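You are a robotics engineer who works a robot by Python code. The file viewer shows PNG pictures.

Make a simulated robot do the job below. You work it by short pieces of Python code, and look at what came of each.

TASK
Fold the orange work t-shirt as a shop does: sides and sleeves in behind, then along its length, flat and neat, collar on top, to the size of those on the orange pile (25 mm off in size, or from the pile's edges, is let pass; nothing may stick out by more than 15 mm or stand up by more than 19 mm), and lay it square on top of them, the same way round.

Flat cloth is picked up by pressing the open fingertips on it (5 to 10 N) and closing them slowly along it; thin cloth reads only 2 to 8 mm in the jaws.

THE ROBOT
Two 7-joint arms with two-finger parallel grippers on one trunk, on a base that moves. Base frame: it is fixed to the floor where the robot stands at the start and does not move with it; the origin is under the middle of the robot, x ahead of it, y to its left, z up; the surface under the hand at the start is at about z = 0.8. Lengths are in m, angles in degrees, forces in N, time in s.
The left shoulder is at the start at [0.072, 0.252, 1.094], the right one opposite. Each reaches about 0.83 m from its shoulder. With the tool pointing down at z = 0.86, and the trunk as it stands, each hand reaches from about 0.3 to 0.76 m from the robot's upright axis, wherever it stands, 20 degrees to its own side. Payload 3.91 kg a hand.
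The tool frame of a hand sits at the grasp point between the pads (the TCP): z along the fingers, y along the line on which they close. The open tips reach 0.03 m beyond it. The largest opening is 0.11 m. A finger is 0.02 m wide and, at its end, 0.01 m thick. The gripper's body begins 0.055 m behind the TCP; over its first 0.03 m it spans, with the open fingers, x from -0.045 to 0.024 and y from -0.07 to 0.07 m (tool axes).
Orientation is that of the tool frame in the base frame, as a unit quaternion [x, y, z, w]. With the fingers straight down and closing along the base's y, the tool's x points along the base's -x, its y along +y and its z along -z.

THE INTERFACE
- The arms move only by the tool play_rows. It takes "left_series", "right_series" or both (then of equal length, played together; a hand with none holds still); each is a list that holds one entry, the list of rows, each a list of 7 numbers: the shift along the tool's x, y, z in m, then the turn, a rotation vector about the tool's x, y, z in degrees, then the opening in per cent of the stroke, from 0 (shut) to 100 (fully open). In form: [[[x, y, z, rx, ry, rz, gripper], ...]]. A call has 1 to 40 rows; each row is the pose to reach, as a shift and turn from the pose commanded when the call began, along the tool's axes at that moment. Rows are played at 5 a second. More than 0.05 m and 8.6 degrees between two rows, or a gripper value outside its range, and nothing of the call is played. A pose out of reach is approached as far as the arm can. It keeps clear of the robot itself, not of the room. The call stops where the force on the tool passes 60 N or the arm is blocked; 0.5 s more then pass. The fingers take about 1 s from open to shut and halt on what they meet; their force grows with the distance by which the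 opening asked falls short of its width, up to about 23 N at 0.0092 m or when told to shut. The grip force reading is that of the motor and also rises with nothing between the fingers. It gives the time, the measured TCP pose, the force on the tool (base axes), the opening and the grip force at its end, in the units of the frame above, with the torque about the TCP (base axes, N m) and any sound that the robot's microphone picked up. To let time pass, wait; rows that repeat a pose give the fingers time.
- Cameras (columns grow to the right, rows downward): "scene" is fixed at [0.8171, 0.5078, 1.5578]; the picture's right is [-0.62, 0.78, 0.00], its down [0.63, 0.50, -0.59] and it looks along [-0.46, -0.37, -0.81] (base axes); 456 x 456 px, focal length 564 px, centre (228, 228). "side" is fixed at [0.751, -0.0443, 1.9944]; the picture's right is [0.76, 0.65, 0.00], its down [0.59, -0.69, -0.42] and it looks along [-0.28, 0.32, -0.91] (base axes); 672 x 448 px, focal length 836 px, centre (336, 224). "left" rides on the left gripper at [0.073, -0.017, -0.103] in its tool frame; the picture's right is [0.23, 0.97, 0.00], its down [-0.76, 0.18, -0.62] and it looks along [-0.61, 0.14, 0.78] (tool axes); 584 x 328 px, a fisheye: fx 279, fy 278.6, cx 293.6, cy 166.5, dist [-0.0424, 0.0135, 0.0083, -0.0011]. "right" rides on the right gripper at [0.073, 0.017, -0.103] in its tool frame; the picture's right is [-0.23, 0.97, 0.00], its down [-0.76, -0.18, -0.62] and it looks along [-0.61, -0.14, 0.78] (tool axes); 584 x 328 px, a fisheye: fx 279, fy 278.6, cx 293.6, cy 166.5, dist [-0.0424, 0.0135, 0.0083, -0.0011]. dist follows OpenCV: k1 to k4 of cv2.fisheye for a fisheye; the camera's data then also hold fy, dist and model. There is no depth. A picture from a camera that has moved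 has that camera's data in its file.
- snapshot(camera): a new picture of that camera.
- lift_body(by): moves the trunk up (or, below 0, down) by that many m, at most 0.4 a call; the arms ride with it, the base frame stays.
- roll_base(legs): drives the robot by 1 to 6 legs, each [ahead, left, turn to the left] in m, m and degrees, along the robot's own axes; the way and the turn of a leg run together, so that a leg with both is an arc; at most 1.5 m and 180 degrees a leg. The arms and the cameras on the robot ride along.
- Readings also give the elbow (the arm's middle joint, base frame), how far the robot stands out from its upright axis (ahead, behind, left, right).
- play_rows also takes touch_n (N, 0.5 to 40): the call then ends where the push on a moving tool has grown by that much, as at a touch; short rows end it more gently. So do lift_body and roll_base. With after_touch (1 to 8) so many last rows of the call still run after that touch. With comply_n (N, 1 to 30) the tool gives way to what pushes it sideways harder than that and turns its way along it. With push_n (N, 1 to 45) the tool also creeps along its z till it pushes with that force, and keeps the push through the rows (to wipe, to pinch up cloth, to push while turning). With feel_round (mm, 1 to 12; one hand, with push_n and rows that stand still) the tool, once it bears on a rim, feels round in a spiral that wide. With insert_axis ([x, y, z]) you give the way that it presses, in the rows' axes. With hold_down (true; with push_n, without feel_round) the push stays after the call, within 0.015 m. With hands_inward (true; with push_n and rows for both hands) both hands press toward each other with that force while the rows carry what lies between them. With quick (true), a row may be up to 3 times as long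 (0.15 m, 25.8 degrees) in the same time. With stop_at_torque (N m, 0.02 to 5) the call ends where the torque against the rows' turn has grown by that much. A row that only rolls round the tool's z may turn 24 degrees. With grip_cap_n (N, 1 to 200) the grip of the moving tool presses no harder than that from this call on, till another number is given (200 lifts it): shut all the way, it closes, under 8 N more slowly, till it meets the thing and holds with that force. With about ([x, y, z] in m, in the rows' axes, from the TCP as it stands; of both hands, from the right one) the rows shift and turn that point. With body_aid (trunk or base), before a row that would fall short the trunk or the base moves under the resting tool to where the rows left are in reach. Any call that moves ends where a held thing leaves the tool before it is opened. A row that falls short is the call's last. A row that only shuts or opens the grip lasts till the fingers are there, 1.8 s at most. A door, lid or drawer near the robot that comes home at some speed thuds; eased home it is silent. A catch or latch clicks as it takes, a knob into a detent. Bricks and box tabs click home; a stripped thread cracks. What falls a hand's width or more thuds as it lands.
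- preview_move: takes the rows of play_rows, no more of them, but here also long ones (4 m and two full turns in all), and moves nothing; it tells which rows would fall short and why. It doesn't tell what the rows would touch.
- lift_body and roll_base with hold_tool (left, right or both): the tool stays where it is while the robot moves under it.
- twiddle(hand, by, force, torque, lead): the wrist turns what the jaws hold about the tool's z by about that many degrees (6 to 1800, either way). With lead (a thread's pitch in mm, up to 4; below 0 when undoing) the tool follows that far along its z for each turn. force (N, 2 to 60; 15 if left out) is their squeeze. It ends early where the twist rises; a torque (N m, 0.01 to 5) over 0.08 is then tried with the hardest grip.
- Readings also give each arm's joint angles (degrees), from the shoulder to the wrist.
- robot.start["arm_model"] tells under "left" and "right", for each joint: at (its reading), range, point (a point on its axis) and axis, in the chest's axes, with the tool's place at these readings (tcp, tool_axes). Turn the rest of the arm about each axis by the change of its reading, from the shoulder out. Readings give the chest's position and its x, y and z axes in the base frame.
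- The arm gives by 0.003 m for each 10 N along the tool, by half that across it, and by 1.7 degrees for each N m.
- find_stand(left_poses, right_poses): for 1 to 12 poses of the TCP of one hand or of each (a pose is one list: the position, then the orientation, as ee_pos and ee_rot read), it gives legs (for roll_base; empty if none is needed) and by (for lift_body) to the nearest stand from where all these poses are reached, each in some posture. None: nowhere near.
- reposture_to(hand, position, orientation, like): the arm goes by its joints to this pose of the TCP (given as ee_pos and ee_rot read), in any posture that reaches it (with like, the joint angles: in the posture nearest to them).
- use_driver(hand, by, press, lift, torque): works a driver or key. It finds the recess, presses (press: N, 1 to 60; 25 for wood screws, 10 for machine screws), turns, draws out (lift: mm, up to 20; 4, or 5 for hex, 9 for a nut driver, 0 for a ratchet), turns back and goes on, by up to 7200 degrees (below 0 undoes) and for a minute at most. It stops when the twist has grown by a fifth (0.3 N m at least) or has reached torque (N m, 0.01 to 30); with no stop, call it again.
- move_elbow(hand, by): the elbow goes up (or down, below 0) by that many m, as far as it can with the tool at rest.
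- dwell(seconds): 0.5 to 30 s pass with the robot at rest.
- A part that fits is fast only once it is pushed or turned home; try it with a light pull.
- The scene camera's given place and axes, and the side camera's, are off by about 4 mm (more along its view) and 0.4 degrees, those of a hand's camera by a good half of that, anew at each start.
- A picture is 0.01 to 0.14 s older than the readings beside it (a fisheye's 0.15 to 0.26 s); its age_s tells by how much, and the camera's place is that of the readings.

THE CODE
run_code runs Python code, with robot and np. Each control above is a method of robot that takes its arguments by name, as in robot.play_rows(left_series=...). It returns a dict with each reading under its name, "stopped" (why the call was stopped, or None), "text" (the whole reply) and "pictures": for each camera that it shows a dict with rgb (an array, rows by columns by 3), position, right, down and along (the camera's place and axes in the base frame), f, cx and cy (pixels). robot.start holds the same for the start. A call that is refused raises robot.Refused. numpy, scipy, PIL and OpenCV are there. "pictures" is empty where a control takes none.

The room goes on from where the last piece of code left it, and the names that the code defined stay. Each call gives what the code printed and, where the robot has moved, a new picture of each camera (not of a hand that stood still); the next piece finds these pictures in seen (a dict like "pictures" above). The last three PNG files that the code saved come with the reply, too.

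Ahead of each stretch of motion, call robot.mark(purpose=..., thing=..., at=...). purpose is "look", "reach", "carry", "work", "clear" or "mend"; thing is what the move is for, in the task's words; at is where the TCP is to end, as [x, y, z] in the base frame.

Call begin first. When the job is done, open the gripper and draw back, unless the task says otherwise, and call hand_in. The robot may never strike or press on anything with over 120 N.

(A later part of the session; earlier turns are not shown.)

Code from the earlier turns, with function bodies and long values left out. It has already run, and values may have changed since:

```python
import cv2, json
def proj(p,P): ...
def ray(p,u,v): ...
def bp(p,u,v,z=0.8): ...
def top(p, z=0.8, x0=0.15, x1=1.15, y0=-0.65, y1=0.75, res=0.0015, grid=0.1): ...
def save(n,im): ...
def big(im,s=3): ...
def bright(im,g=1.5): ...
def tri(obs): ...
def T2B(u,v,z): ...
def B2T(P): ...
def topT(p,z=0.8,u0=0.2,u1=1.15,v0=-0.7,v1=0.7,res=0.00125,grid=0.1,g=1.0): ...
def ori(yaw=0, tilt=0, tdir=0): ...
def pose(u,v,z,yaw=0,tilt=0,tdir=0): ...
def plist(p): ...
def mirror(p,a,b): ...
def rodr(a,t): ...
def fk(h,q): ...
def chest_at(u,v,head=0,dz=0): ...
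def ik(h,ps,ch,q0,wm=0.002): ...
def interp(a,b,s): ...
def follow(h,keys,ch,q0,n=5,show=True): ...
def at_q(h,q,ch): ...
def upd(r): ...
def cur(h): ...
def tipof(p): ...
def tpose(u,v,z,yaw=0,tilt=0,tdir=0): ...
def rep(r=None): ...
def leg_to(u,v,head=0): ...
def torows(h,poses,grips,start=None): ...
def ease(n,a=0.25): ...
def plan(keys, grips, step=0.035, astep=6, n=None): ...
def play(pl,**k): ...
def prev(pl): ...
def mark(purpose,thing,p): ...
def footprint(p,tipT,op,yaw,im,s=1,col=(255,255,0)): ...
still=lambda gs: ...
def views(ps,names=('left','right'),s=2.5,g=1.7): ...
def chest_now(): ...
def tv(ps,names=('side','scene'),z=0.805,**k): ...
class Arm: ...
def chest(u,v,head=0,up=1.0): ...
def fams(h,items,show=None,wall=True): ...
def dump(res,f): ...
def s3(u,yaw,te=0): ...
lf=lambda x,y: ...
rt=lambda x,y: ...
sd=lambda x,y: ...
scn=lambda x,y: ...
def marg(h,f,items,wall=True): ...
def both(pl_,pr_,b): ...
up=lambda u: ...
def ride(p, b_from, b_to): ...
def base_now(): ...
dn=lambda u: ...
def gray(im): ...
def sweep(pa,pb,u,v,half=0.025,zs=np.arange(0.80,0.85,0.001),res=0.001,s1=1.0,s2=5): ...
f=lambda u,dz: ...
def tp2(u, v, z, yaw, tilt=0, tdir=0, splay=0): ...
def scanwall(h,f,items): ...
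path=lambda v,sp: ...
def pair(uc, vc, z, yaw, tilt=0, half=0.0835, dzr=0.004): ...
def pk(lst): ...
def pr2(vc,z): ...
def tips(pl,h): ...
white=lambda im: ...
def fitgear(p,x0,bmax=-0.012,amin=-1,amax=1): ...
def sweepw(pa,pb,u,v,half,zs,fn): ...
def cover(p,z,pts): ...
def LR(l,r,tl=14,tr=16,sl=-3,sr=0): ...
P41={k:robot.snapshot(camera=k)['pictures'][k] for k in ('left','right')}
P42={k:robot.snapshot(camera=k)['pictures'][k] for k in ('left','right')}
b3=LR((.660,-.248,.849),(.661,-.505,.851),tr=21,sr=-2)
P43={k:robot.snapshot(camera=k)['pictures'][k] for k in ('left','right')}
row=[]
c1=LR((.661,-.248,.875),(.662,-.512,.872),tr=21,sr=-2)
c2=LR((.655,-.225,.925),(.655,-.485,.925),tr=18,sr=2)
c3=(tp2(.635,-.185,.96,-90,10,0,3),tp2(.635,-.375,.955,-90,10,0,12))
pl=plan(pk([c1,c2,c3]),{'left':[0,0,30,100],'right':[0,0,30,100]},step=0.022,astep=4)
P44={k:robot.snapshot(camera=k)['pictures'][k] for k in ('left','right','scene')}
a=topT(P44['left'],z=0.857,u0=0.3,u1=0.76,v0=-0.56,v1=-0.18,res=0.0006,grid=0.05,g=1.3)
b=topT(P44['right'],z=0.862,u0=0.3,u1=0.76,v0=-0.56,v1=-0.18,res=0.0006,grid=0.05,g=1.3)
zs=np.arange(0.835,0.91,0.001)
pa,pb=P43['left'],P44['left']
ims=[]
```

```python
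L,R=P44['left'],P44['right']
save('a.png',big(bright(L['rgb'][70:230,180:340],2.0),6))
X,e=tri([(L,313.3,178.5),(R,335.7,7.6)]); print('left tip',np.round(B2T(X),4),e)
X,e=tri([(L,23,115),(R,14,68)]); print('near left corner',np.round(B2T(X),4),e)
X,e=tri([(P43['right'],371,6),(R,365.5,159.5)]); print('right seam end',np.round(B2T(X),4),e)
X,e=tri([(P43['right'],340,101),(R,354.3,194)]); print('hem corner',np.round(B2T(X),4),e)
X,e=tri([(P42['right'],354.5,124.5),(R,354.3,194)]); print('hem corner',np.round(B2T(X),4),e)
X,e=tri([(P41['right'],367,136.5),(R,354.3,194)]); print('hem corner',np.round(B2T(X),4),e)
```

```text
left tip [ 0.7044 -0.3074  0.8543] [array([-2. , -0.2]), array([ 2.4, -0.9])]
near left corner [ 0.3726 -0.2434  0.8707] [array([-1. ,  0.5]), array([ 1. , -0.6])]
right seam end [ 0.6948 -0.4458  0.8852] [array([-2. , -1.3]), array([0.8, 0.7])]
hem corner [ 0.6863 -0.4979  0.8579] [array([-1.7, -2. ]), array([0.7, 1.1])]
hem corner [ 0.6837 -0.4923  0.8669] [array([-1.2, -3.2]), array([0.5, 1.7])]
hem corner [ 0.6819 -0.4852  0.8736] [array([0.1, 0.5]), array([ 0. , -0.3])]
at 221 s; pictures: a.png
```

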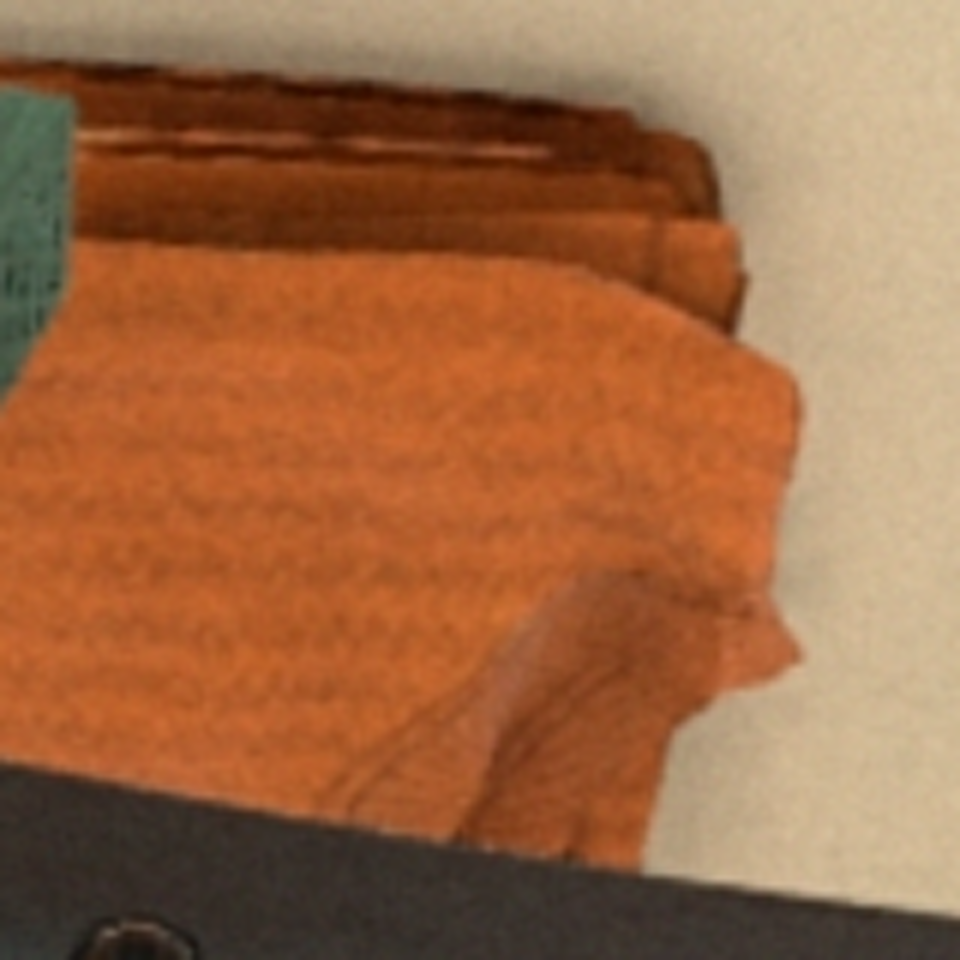

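```python
d1=LR((.658,-.258,.915),(.665,-.44,.925),tr=18,sr=3)
d2=LR((.661,-.270,.880),(.672,-.450,.892),tr=19,sr=0)
d3=LR((.661,-.270,.852),(.672,-.452,.861),tr=19,sr=0)
d4=LR((.661,-.266,.851),(.674,-.476,.856),tr=21,sr=-1)
prev(plan(pk([d1,d2,d3,d4]),{'left':0,'right':0},step=0.016,astep=4))
pl=plan(pk([d1,d2,d3]),{'left':[100,0,0,0],'right':[100,0,0,0]},step=0.015,astep=4)
mark('mend','press and spread the right shoulder of the t-shirt',d4[1])
r=play(pl)
P45={k:robot.snapshot(camera=k)['pictures'][k] for k in ('left','right')}
save('a.png',big(bright(P45['left']['rgb'],1.4),2)); save('b.png',big(bright(P45['right']['rgb'],1.4),2))
```

```text
14 rows: every row is in reach
t 223.8 stopped None
left tip [ 0.6613 -0.2692  0.852 ] zax [ 0.24 -0.05 -0.97] F [-0.2 -0.1  0.7] open 0.0 ff 16.2 q [116   5 -89  64  72 -86   1] elb [0.58 0.05 1.07]
right tip [ 0.6734 -0.4521  0.8606] zax [ 0.32 -0.   -0.95] F [0.6 0.3 0.6] open 0.0 ff 17.9 q [ 113   13  -80   44 -101   73  -91] elb [ 0.3  -0.42  1.07]
base [0.108 0.044] -30.9 chest [0.151 0.015 1.108] [0.8202, -0.2804, -0.4986] [-0.362, 0.152]
at 224 s; pictures: scene, right, left, side, a.png, b.png
```

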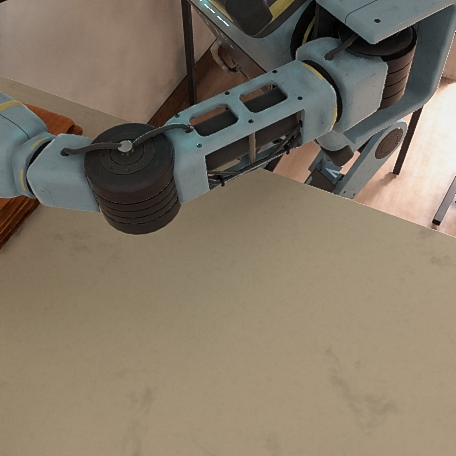

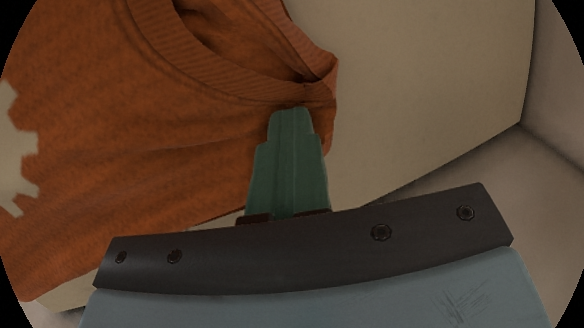

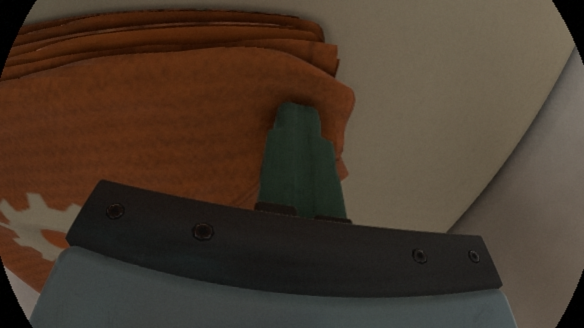

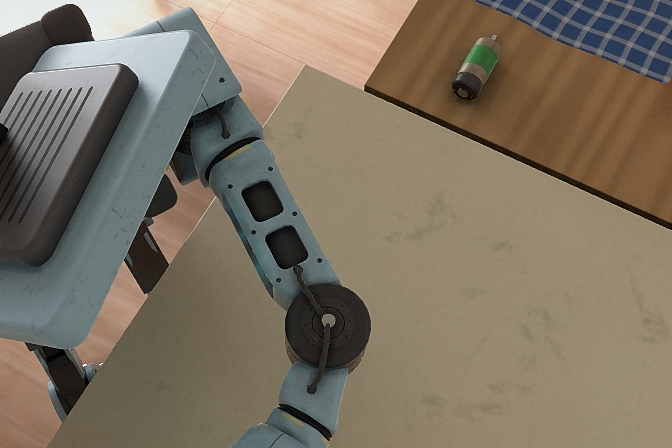

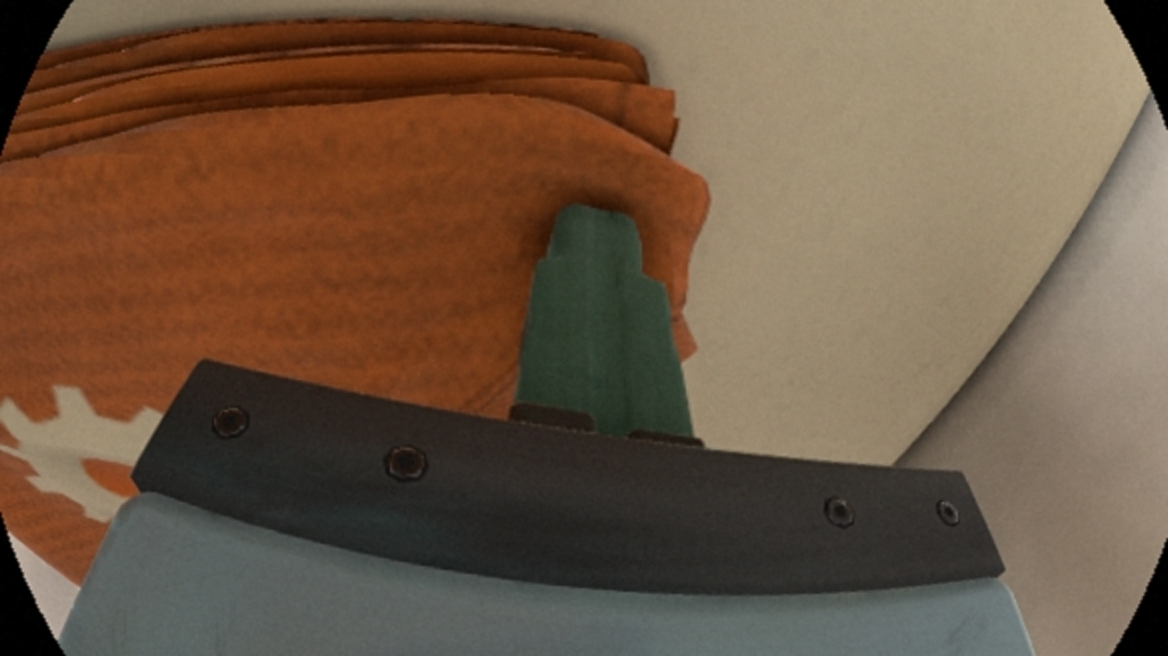

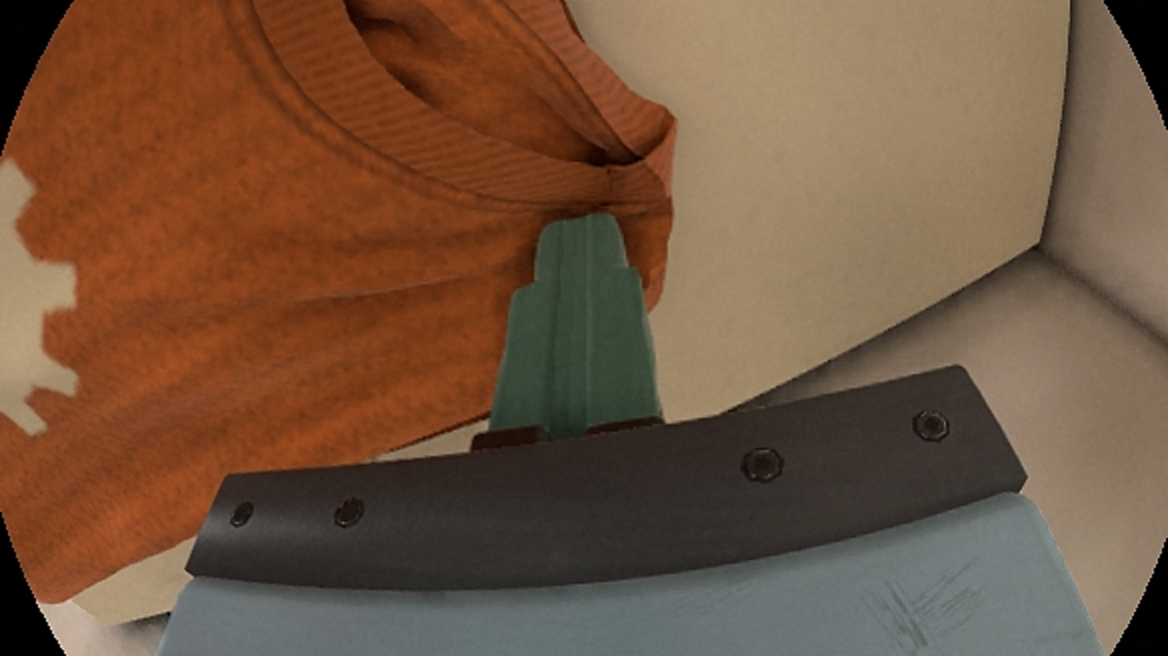

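```python
e1=LR((.661,-.270,.851),(.672,-.455,.856),tr=19,sr=0)
e2=LR((.661,-.267,.8505),(.674,-.477,.853),tr=21,sr=-1)
pl=plan(pk([e1,e2]),{'left':0,'right':0},step=0.004,astep=2)
r=play(pl)
P46={k:robot.snapshot(camera=k)['pictures'][k] for k in ('left','right')}
save('a.png',big(bright(P46['left']['rgb'],1.4),2)); save('b.png',big(bright(P46['right']['rgb'],1.4),2))
row=[]
for P in (P45,P46):
    row.append(np.vstack([topT(P['right'],z=0.858,u0=0.5,u1=0.72,v0=-0.56,v1=-0.36,res=0.0005,grid=0.05,g=1.5)[:,:400],topT(P['left'],z=0.85,u0=0.5,u1=0.72,v0=-0.39,v1=-0.19,res=0.0005,grid=0.05,g=1.7)[:,:400]]))
save('c.png',np.hstack(row))
```

```text
t 225.9 stopped None
left tip [ 0.6603 -0.2676  0.8505] zax [ 0.24 -0.05 -0.97] F [ 0.5 -1.9  1.4] open 0.0 ff 16.9 q [115   5 -89  65  71 -86   1] elb [0.58 0.05 1.07]
right tip [ 0.6731 -0.476   0.8549] zax [ 0.36 -0.01 -0.93] F [0.1 2.6 2.4] open 0.0 ff 18.2 q [ 112   14  -79   43 -101   70  -94] elb [ 0.29 -0.42  1.06]
base [0.108 0.044] -30.9 chest [0.151 0.015 1.108] [0.8203, -0.2805, -0.4983] [-0.362, 0.152]
at 228 s; pictures: scene, right, side, a.png, b.png, c.png
```

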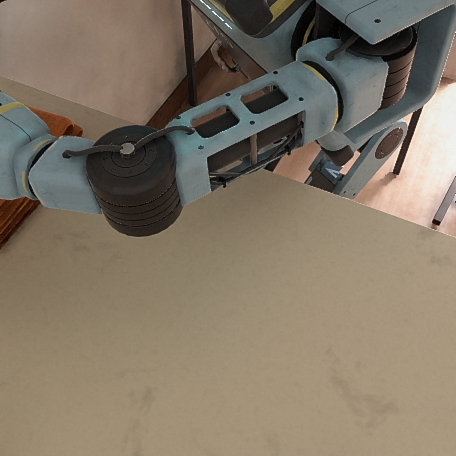

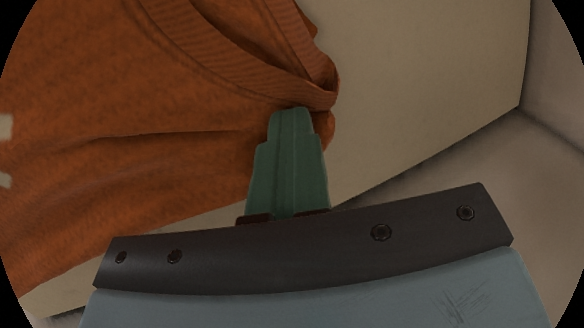

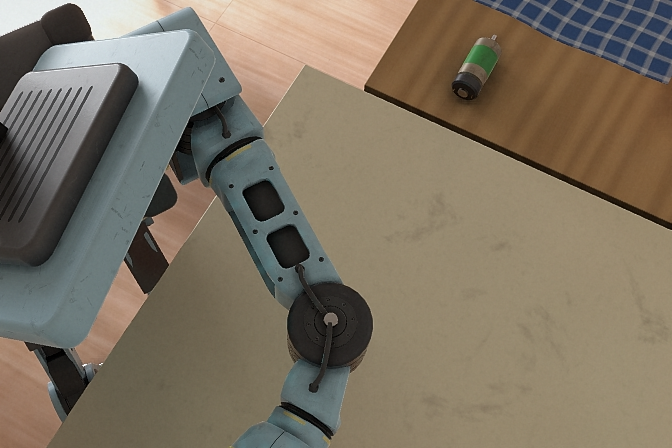

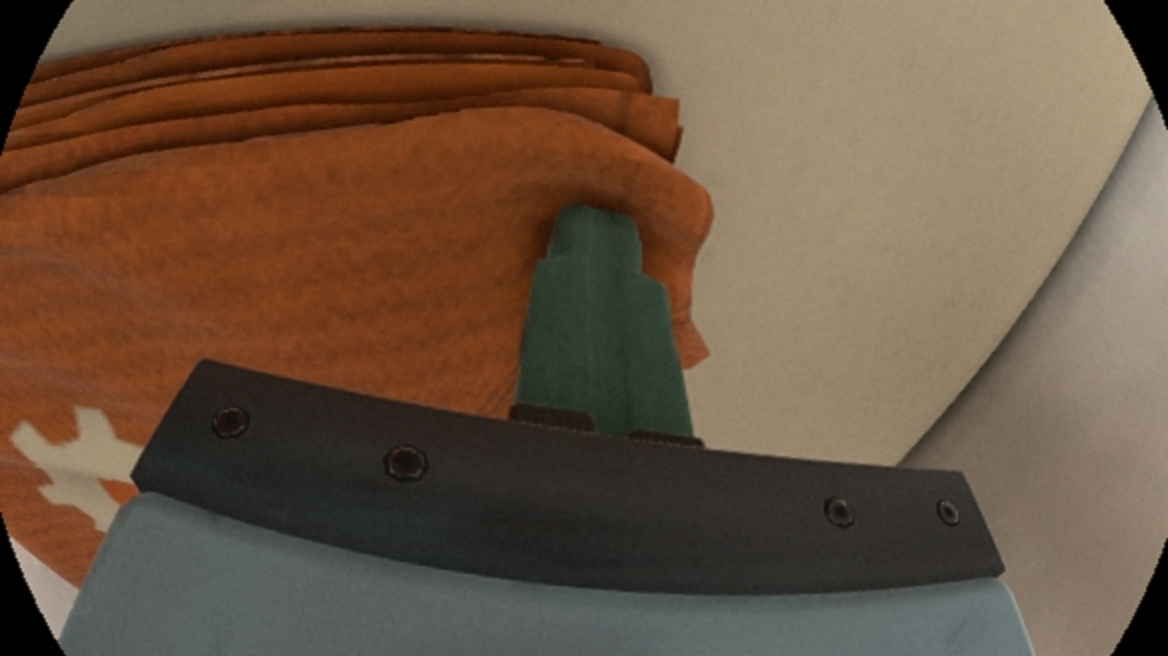

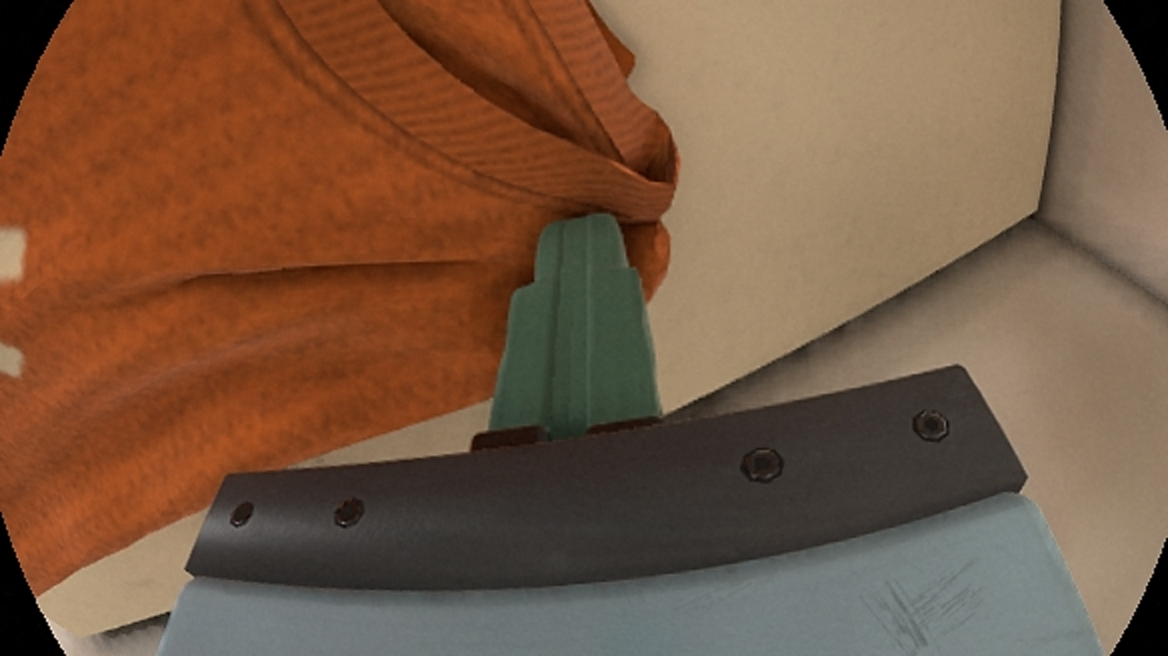

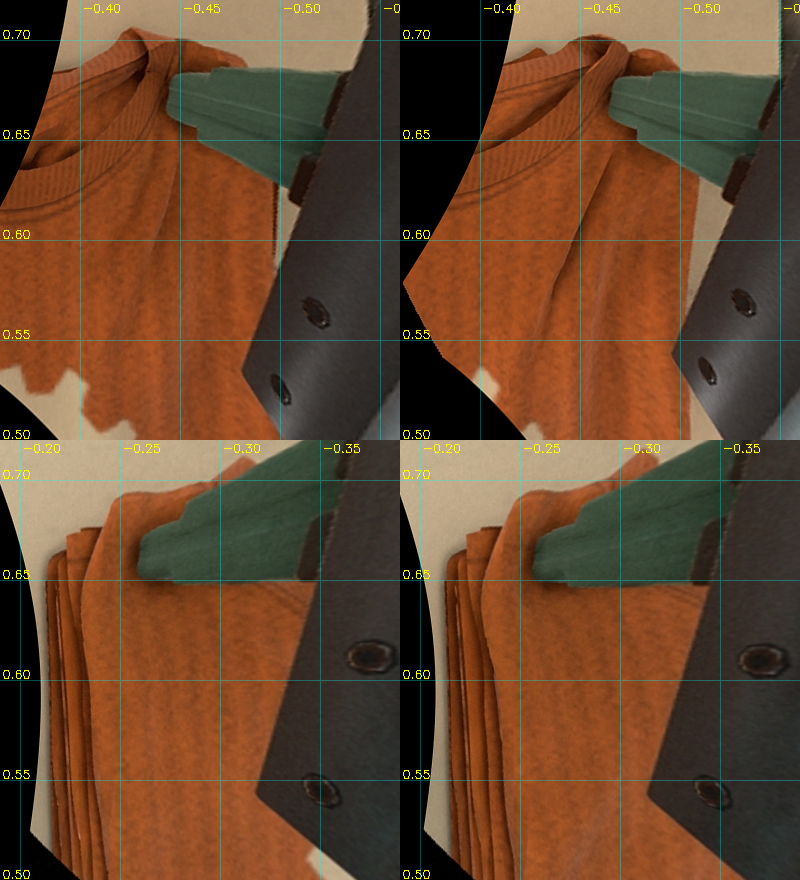

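```python
c1=LR((.661,-.267,.878),(.673,-.476,.882),tr=21,sr=-1)
c2=LR((.66,-.235,.925),(.675,-.45,.925),tr=18,sr=5)
c3=(tp2(.655,-.185,.95,-90,10,0,-3),tp2(.675,-.385,.945,-90,12,0,14))
pl=plan(pk([c1,c2,c3]),{'left':[0,0,30,100],'right':[0,0,30,100]},step=0.018,astep=4)
prev(pl)
```

```text
10 rows: every row is in reach
at 233 s; pictures: scene, side
```

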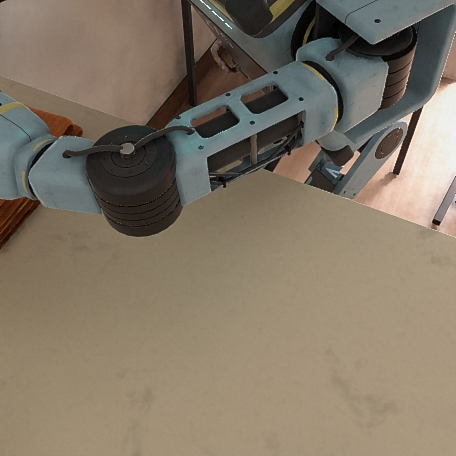

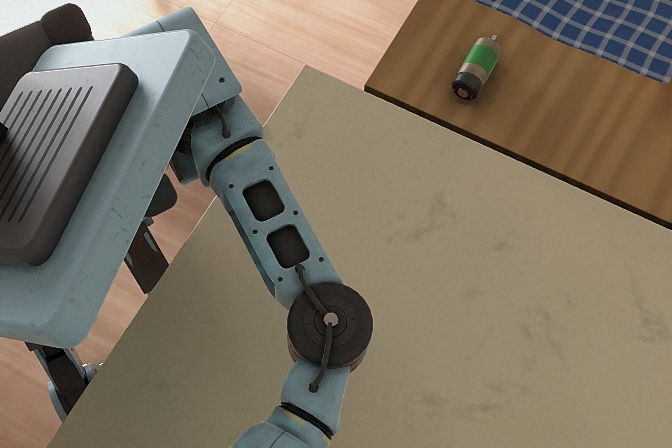

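```python
mark('clear','hands off the folded t-shirt',c3[1])
r=play(pl)
P47={k:robot.snapshot(camera=k)['pictures'][k] for k in ('left','right','scene')}
save('a.png',big(bright(P47['left']['rgb'],1.4),2)); save('b.png',big(bright(P47['right']['rgb'],1.4),2))
a=topT(P47['left'],z=0.857,u0=0.3,u1=0.76,v0=-0.56,v1=-0.18,res=0.0006,grid=0.05,g=1.3)
b=topT(P47['right'],z=0.862,u0=0.3,u1=0.76,v0=-0.56,v1=-0.18,res=0.0006,grid=0.05,g=1.3)
save('c.png',np.hstack([a,b]))
```

```text
t 236.7 stopped None
left tip [ 0.6555 -0.1848  0.9496] zax [ 0.18 -0.06 -0.98] F [-0.1 -0.5 -0.3] open 0.1099 ff 0.0 q [122  20 -82  85  81 -97   4] elb [0.62 0.13 1.12]
right tip [ 0.6761 -0.3854  0.9431] zax [ 0.21  0.24 -0.95] F [0.1 0.4 0. ] open 0.1096 ff 0.0 q [121   1 -73  24 -90  88 -99] elb [ 0.33 -0.36  1.12]
base [0.108 0.044] -30.9 chest [0.151 0.015 1.108] [0.8205, -0.2804, -0.4982] [-0.362, 0.152]
at 237 s; pictures: scene, right, left, side, a.png, b.png, c.png
```

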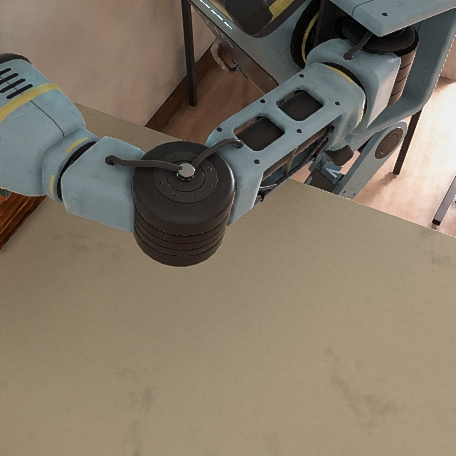

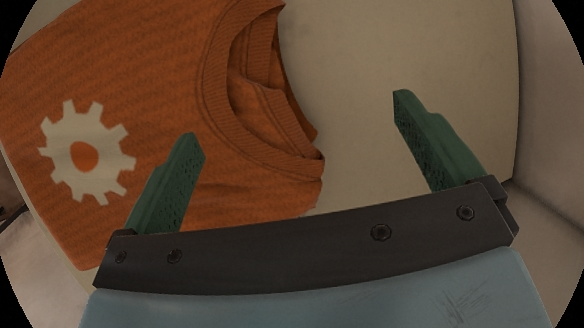

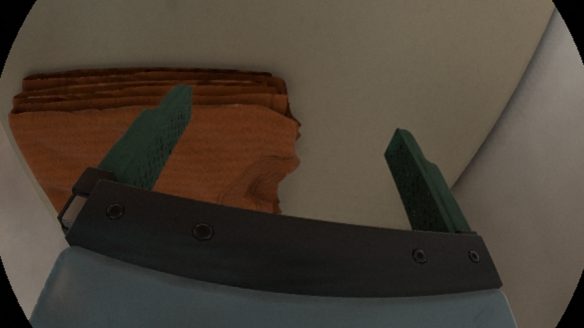

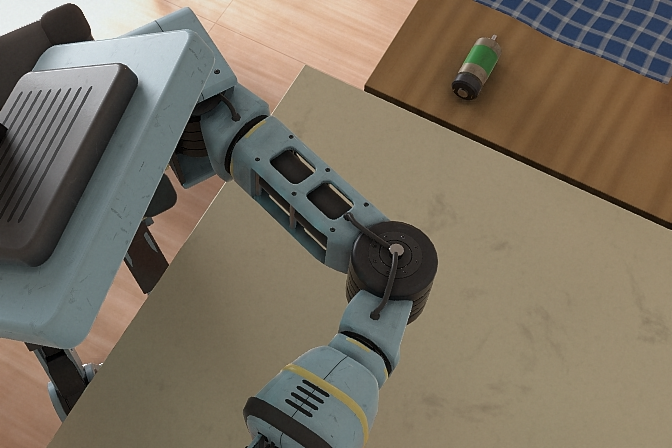

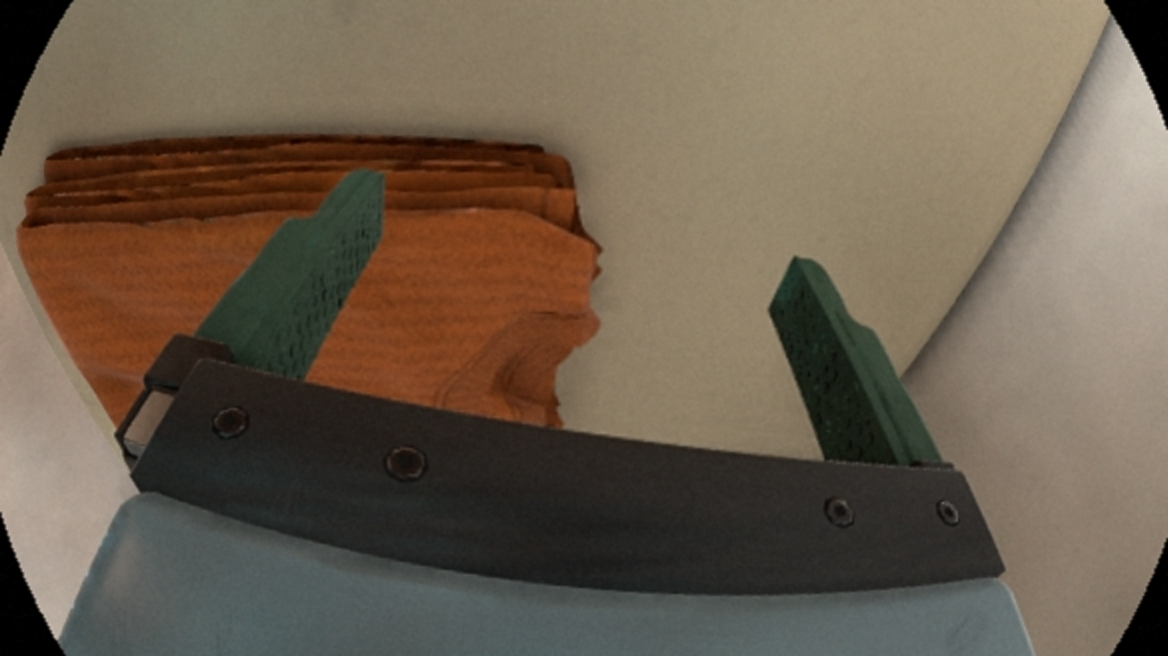

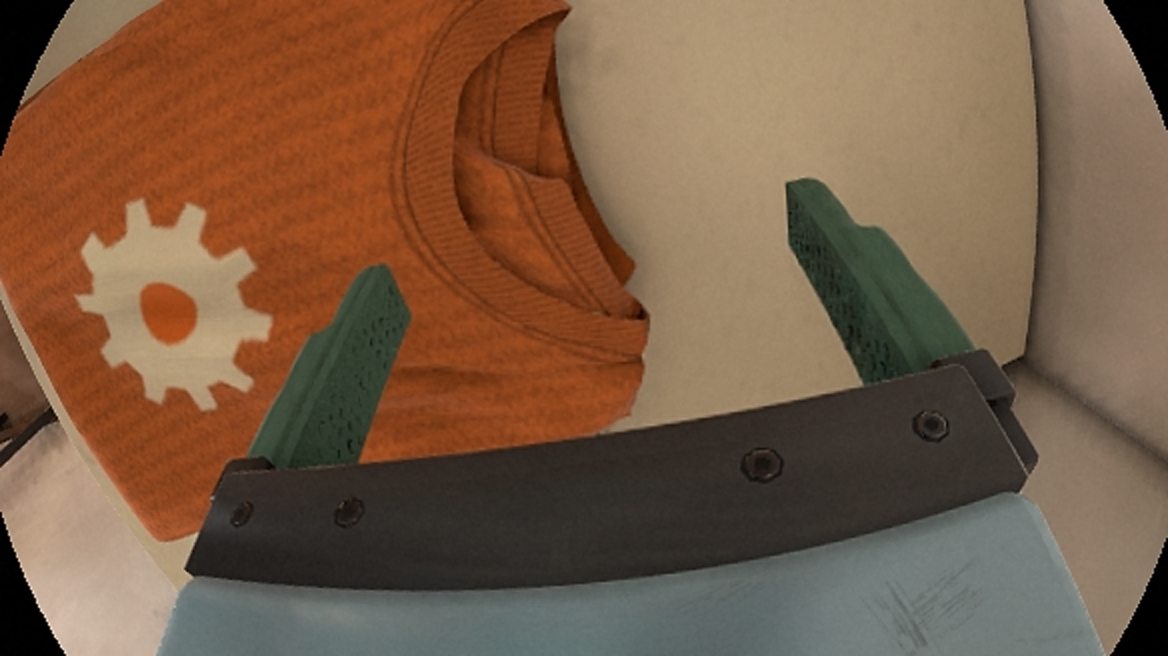

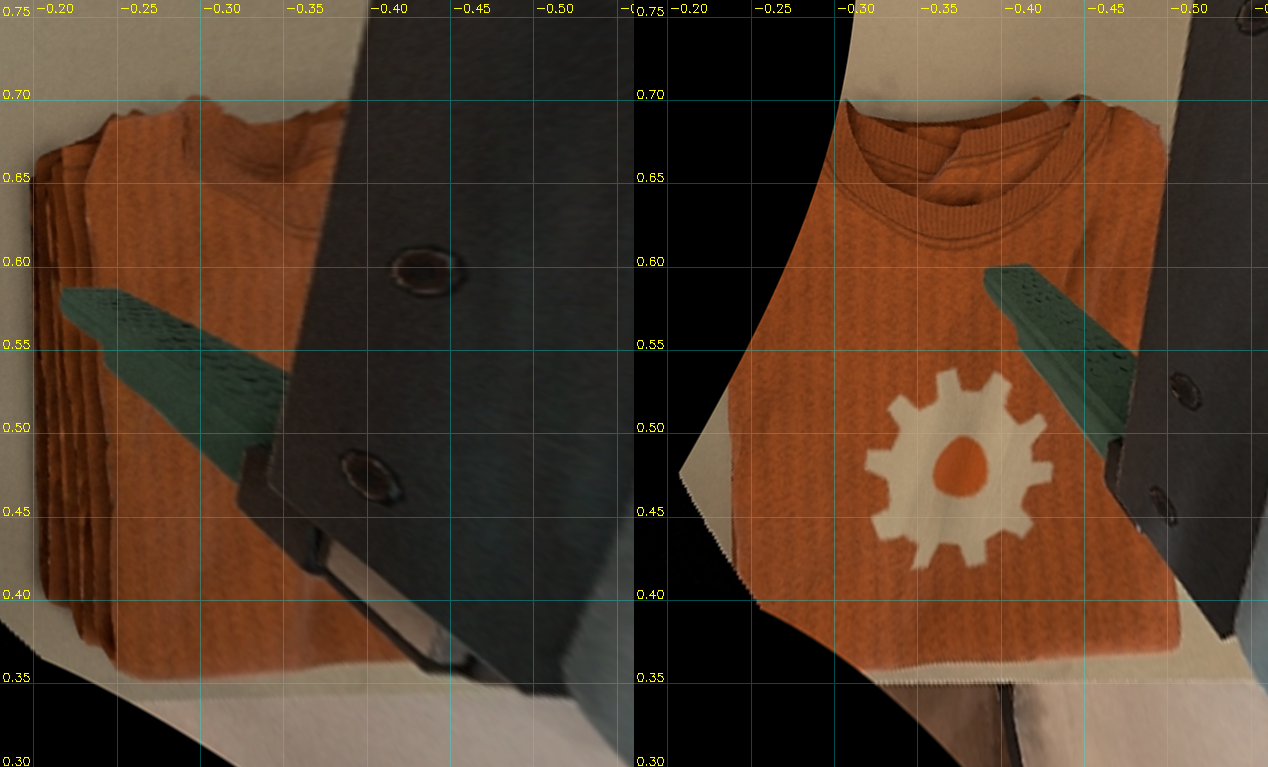

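```python
def campic(h,pose,like):
    # camera data for a tool pose, from a stored picture and its pose
    p0,R0=like[1]; P=like[0]; p,Rr=pose; D=Rr*R0.inv()
    q=dict(P); q['position']=p+D.apply(np.array(P['position'])-p0)
    for k in ('right','down','along'): q[k]=D.apply(np.array(P[k]))
    return q
def handmask(h):
    m=np.zeros((328,584),np.uint8); cv2.circle(m,(293,166),288,255,-1)
    if h=='right':
        polys=[[(390,87),(415,87),(490,172),(430,195),(390,122)],[(190,128),(208,155),(183,235),(120,232),(157,163)],[(108,228),(485,178),(525,205),(584,328),(60,328)]]
    else:
        polys=[[(176,82),(196,83),(194,120),(153,195),(92,168),(140,108)],[(395,125),(412,127),(472,235),(408,233),(382,153)],[(80,165),(100,176),(485,228),(525,328),(20,328),(55,220)]]
    for p in polys: cv2.fillPoly(m,[np.array(p)],0)
    return m
def vis(h,pic,z=0.86):
    q=dict(pic); q['rgb']=np.dstack([handmask(h)]*3)
    return topT(q,z=z,u0=0.3,u1=0.76,v0=-0.56,v1=-0.18,res=0.002,grid=0.1)
like={h:(P47[h],cur(h)) for h in ('left','right')}
ims=[]
for c in [(0.48,-0.37,0.97,0,14),(0.45,-0.39,0.97,0,10),(0.52,-0.42,0.98,0,18),(0.50,-0.40,1.0,-5,18),(0.56,-0.44,1.0,0,22)]:
    ims.append(vis('right',campic('right',tp2(*c[:3],-90,c[3],0,c[4]),like['right'])))
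ims2=[]
for c in [(0.48,-0.17,0.97,0,-3),(0.45,-0.17,0.97,0,-8),(0.52,-0.15,0.98,0,-8),(0.50,-0.15,1.0,-5,-8),(0.56,-0.15,1.0,0,-8)]:
    ims2.append(vis('left',campic('left',tp2(*c[:3],-90,c[3],0,c[4]),like['left'])))
save('a.png',np.vstack([np.hstack(ims),np.hstack(ims2)]))
```

```text
at 237 s; pictures: a.png
```

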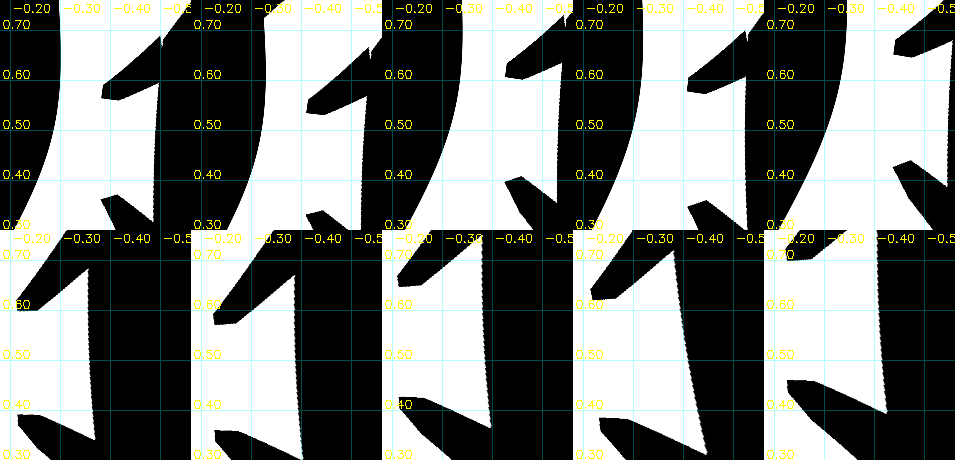

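```python
w=(tp2(.48,-.15,.99,-90,2,0,-8),tp2(.46,-.375,.98,-90,2,0,10))
ch=chest_now()
follow('right',[cur('right'),interp(cur('right'),w[1],0.5),w[1]],ch,[121,1,-73,24,-90,88,-99])
follow('left',[cur('left'),interp(cur('left'),w[0],0.5),w[0]],ch,[122,20,-82,85,81,-97,4])
print(scanwall('right',0,[(interp(cur('right'),w[1],s),ch) for s in (0.25,0.5,0.75,1)]))
pl=plan(pk([w]),{'left':100,'right':100},step=0.025,astep=4)
prev(pl)
```

```text
right [ 0.56 -0.39  0.99] q [129  26 -92  71 -73  85 -76] err 0.0000 0.0 worst 0.0000 elbow [ 0.24 -0.47  1.15]
right [ 0.46 -0.38  1.01] q [136  41 -95  96 -69  88 -66] err 0.0000 0.0 worst 0.0000 elbow [ 0.16 -0.51  1.17]
left [ 0.56 -0.16  1.  ] q [136  24 -94 101  97 -86  18] err 0.0000 0.0 worst 0.0000 elbow [0.61 0.16 1.18]
left [ 0.48 -0.15  1.02] q [137  24 -89 114 102 -85  32] err 0.0000 0.0 worst 0.0000 elbow [0.61 0.16 1.19]
([37, 34, 32, 28], [-0.44, -0.47, -0.5, -0.51])
11 rows: every row is in reach
at 237 s; pictures: scene, side
```

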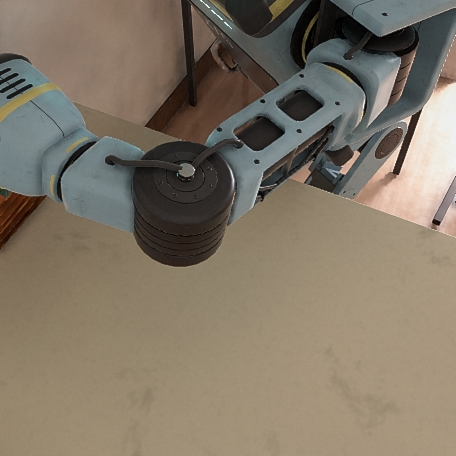

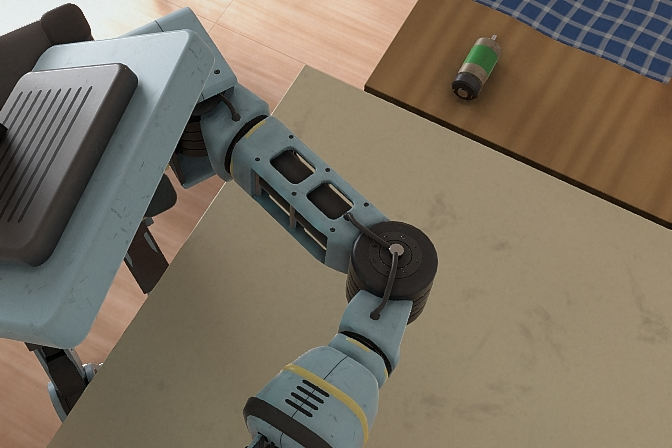

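```python
mark('clear','draw back from the pile',w[1])
r=play(pl)
P48={k:robot.snapshot(camera=k)['pictures'][k] for k in ('left','right','scene')}
save('a.png',big(bright(P48['left']['rgb'],1.4),2)); save('b.png',big(bright(P48['right']['rgb'],1.4),2))
a=topT(P48['left'],z=0.857,u0=0.3,u1=0.76,v0=-0.56,v1=-0.18,res=0.0006,grid=0.05,g=1.3)
b=topT(P48['right'],z=0.862,u0=0.3,u1=0.76,v0=-0.56,v1=-0.18,res=0.0006,grid=0.05,g=1.3)
save('c.png',np.hstack([a,b]))
```

```text
t 239.5 stopped None
left tip [ 0.48   -0.1505  0.9911] zax [ 0.03 -0.14 -0.99] F [ 0.3 -0.1 -0.7] open 0.1099 ff 0.1 q [123  21 -74 114  94 -99  34] elb [0.62 0.14 1.12]
right tip [ 0.4595 -0.3761  0.9808] zax [ 0.03  0.17 -0.98] F [ 0.3  0.5 -0.1] open 0.1096 ff 0.0 q [118  39 -70  96 -81 102 -62] elb [ 0.18 -0.51  1.1 ]
base [0.108 0.044] -30.9 chest [0.151 0.015 1.109] [0.8206, -0.2805, -0.4979] [-0.362, 0.152]
at 240 s; pictures: scene, right, left, side, a.png, b.png, c.png
```

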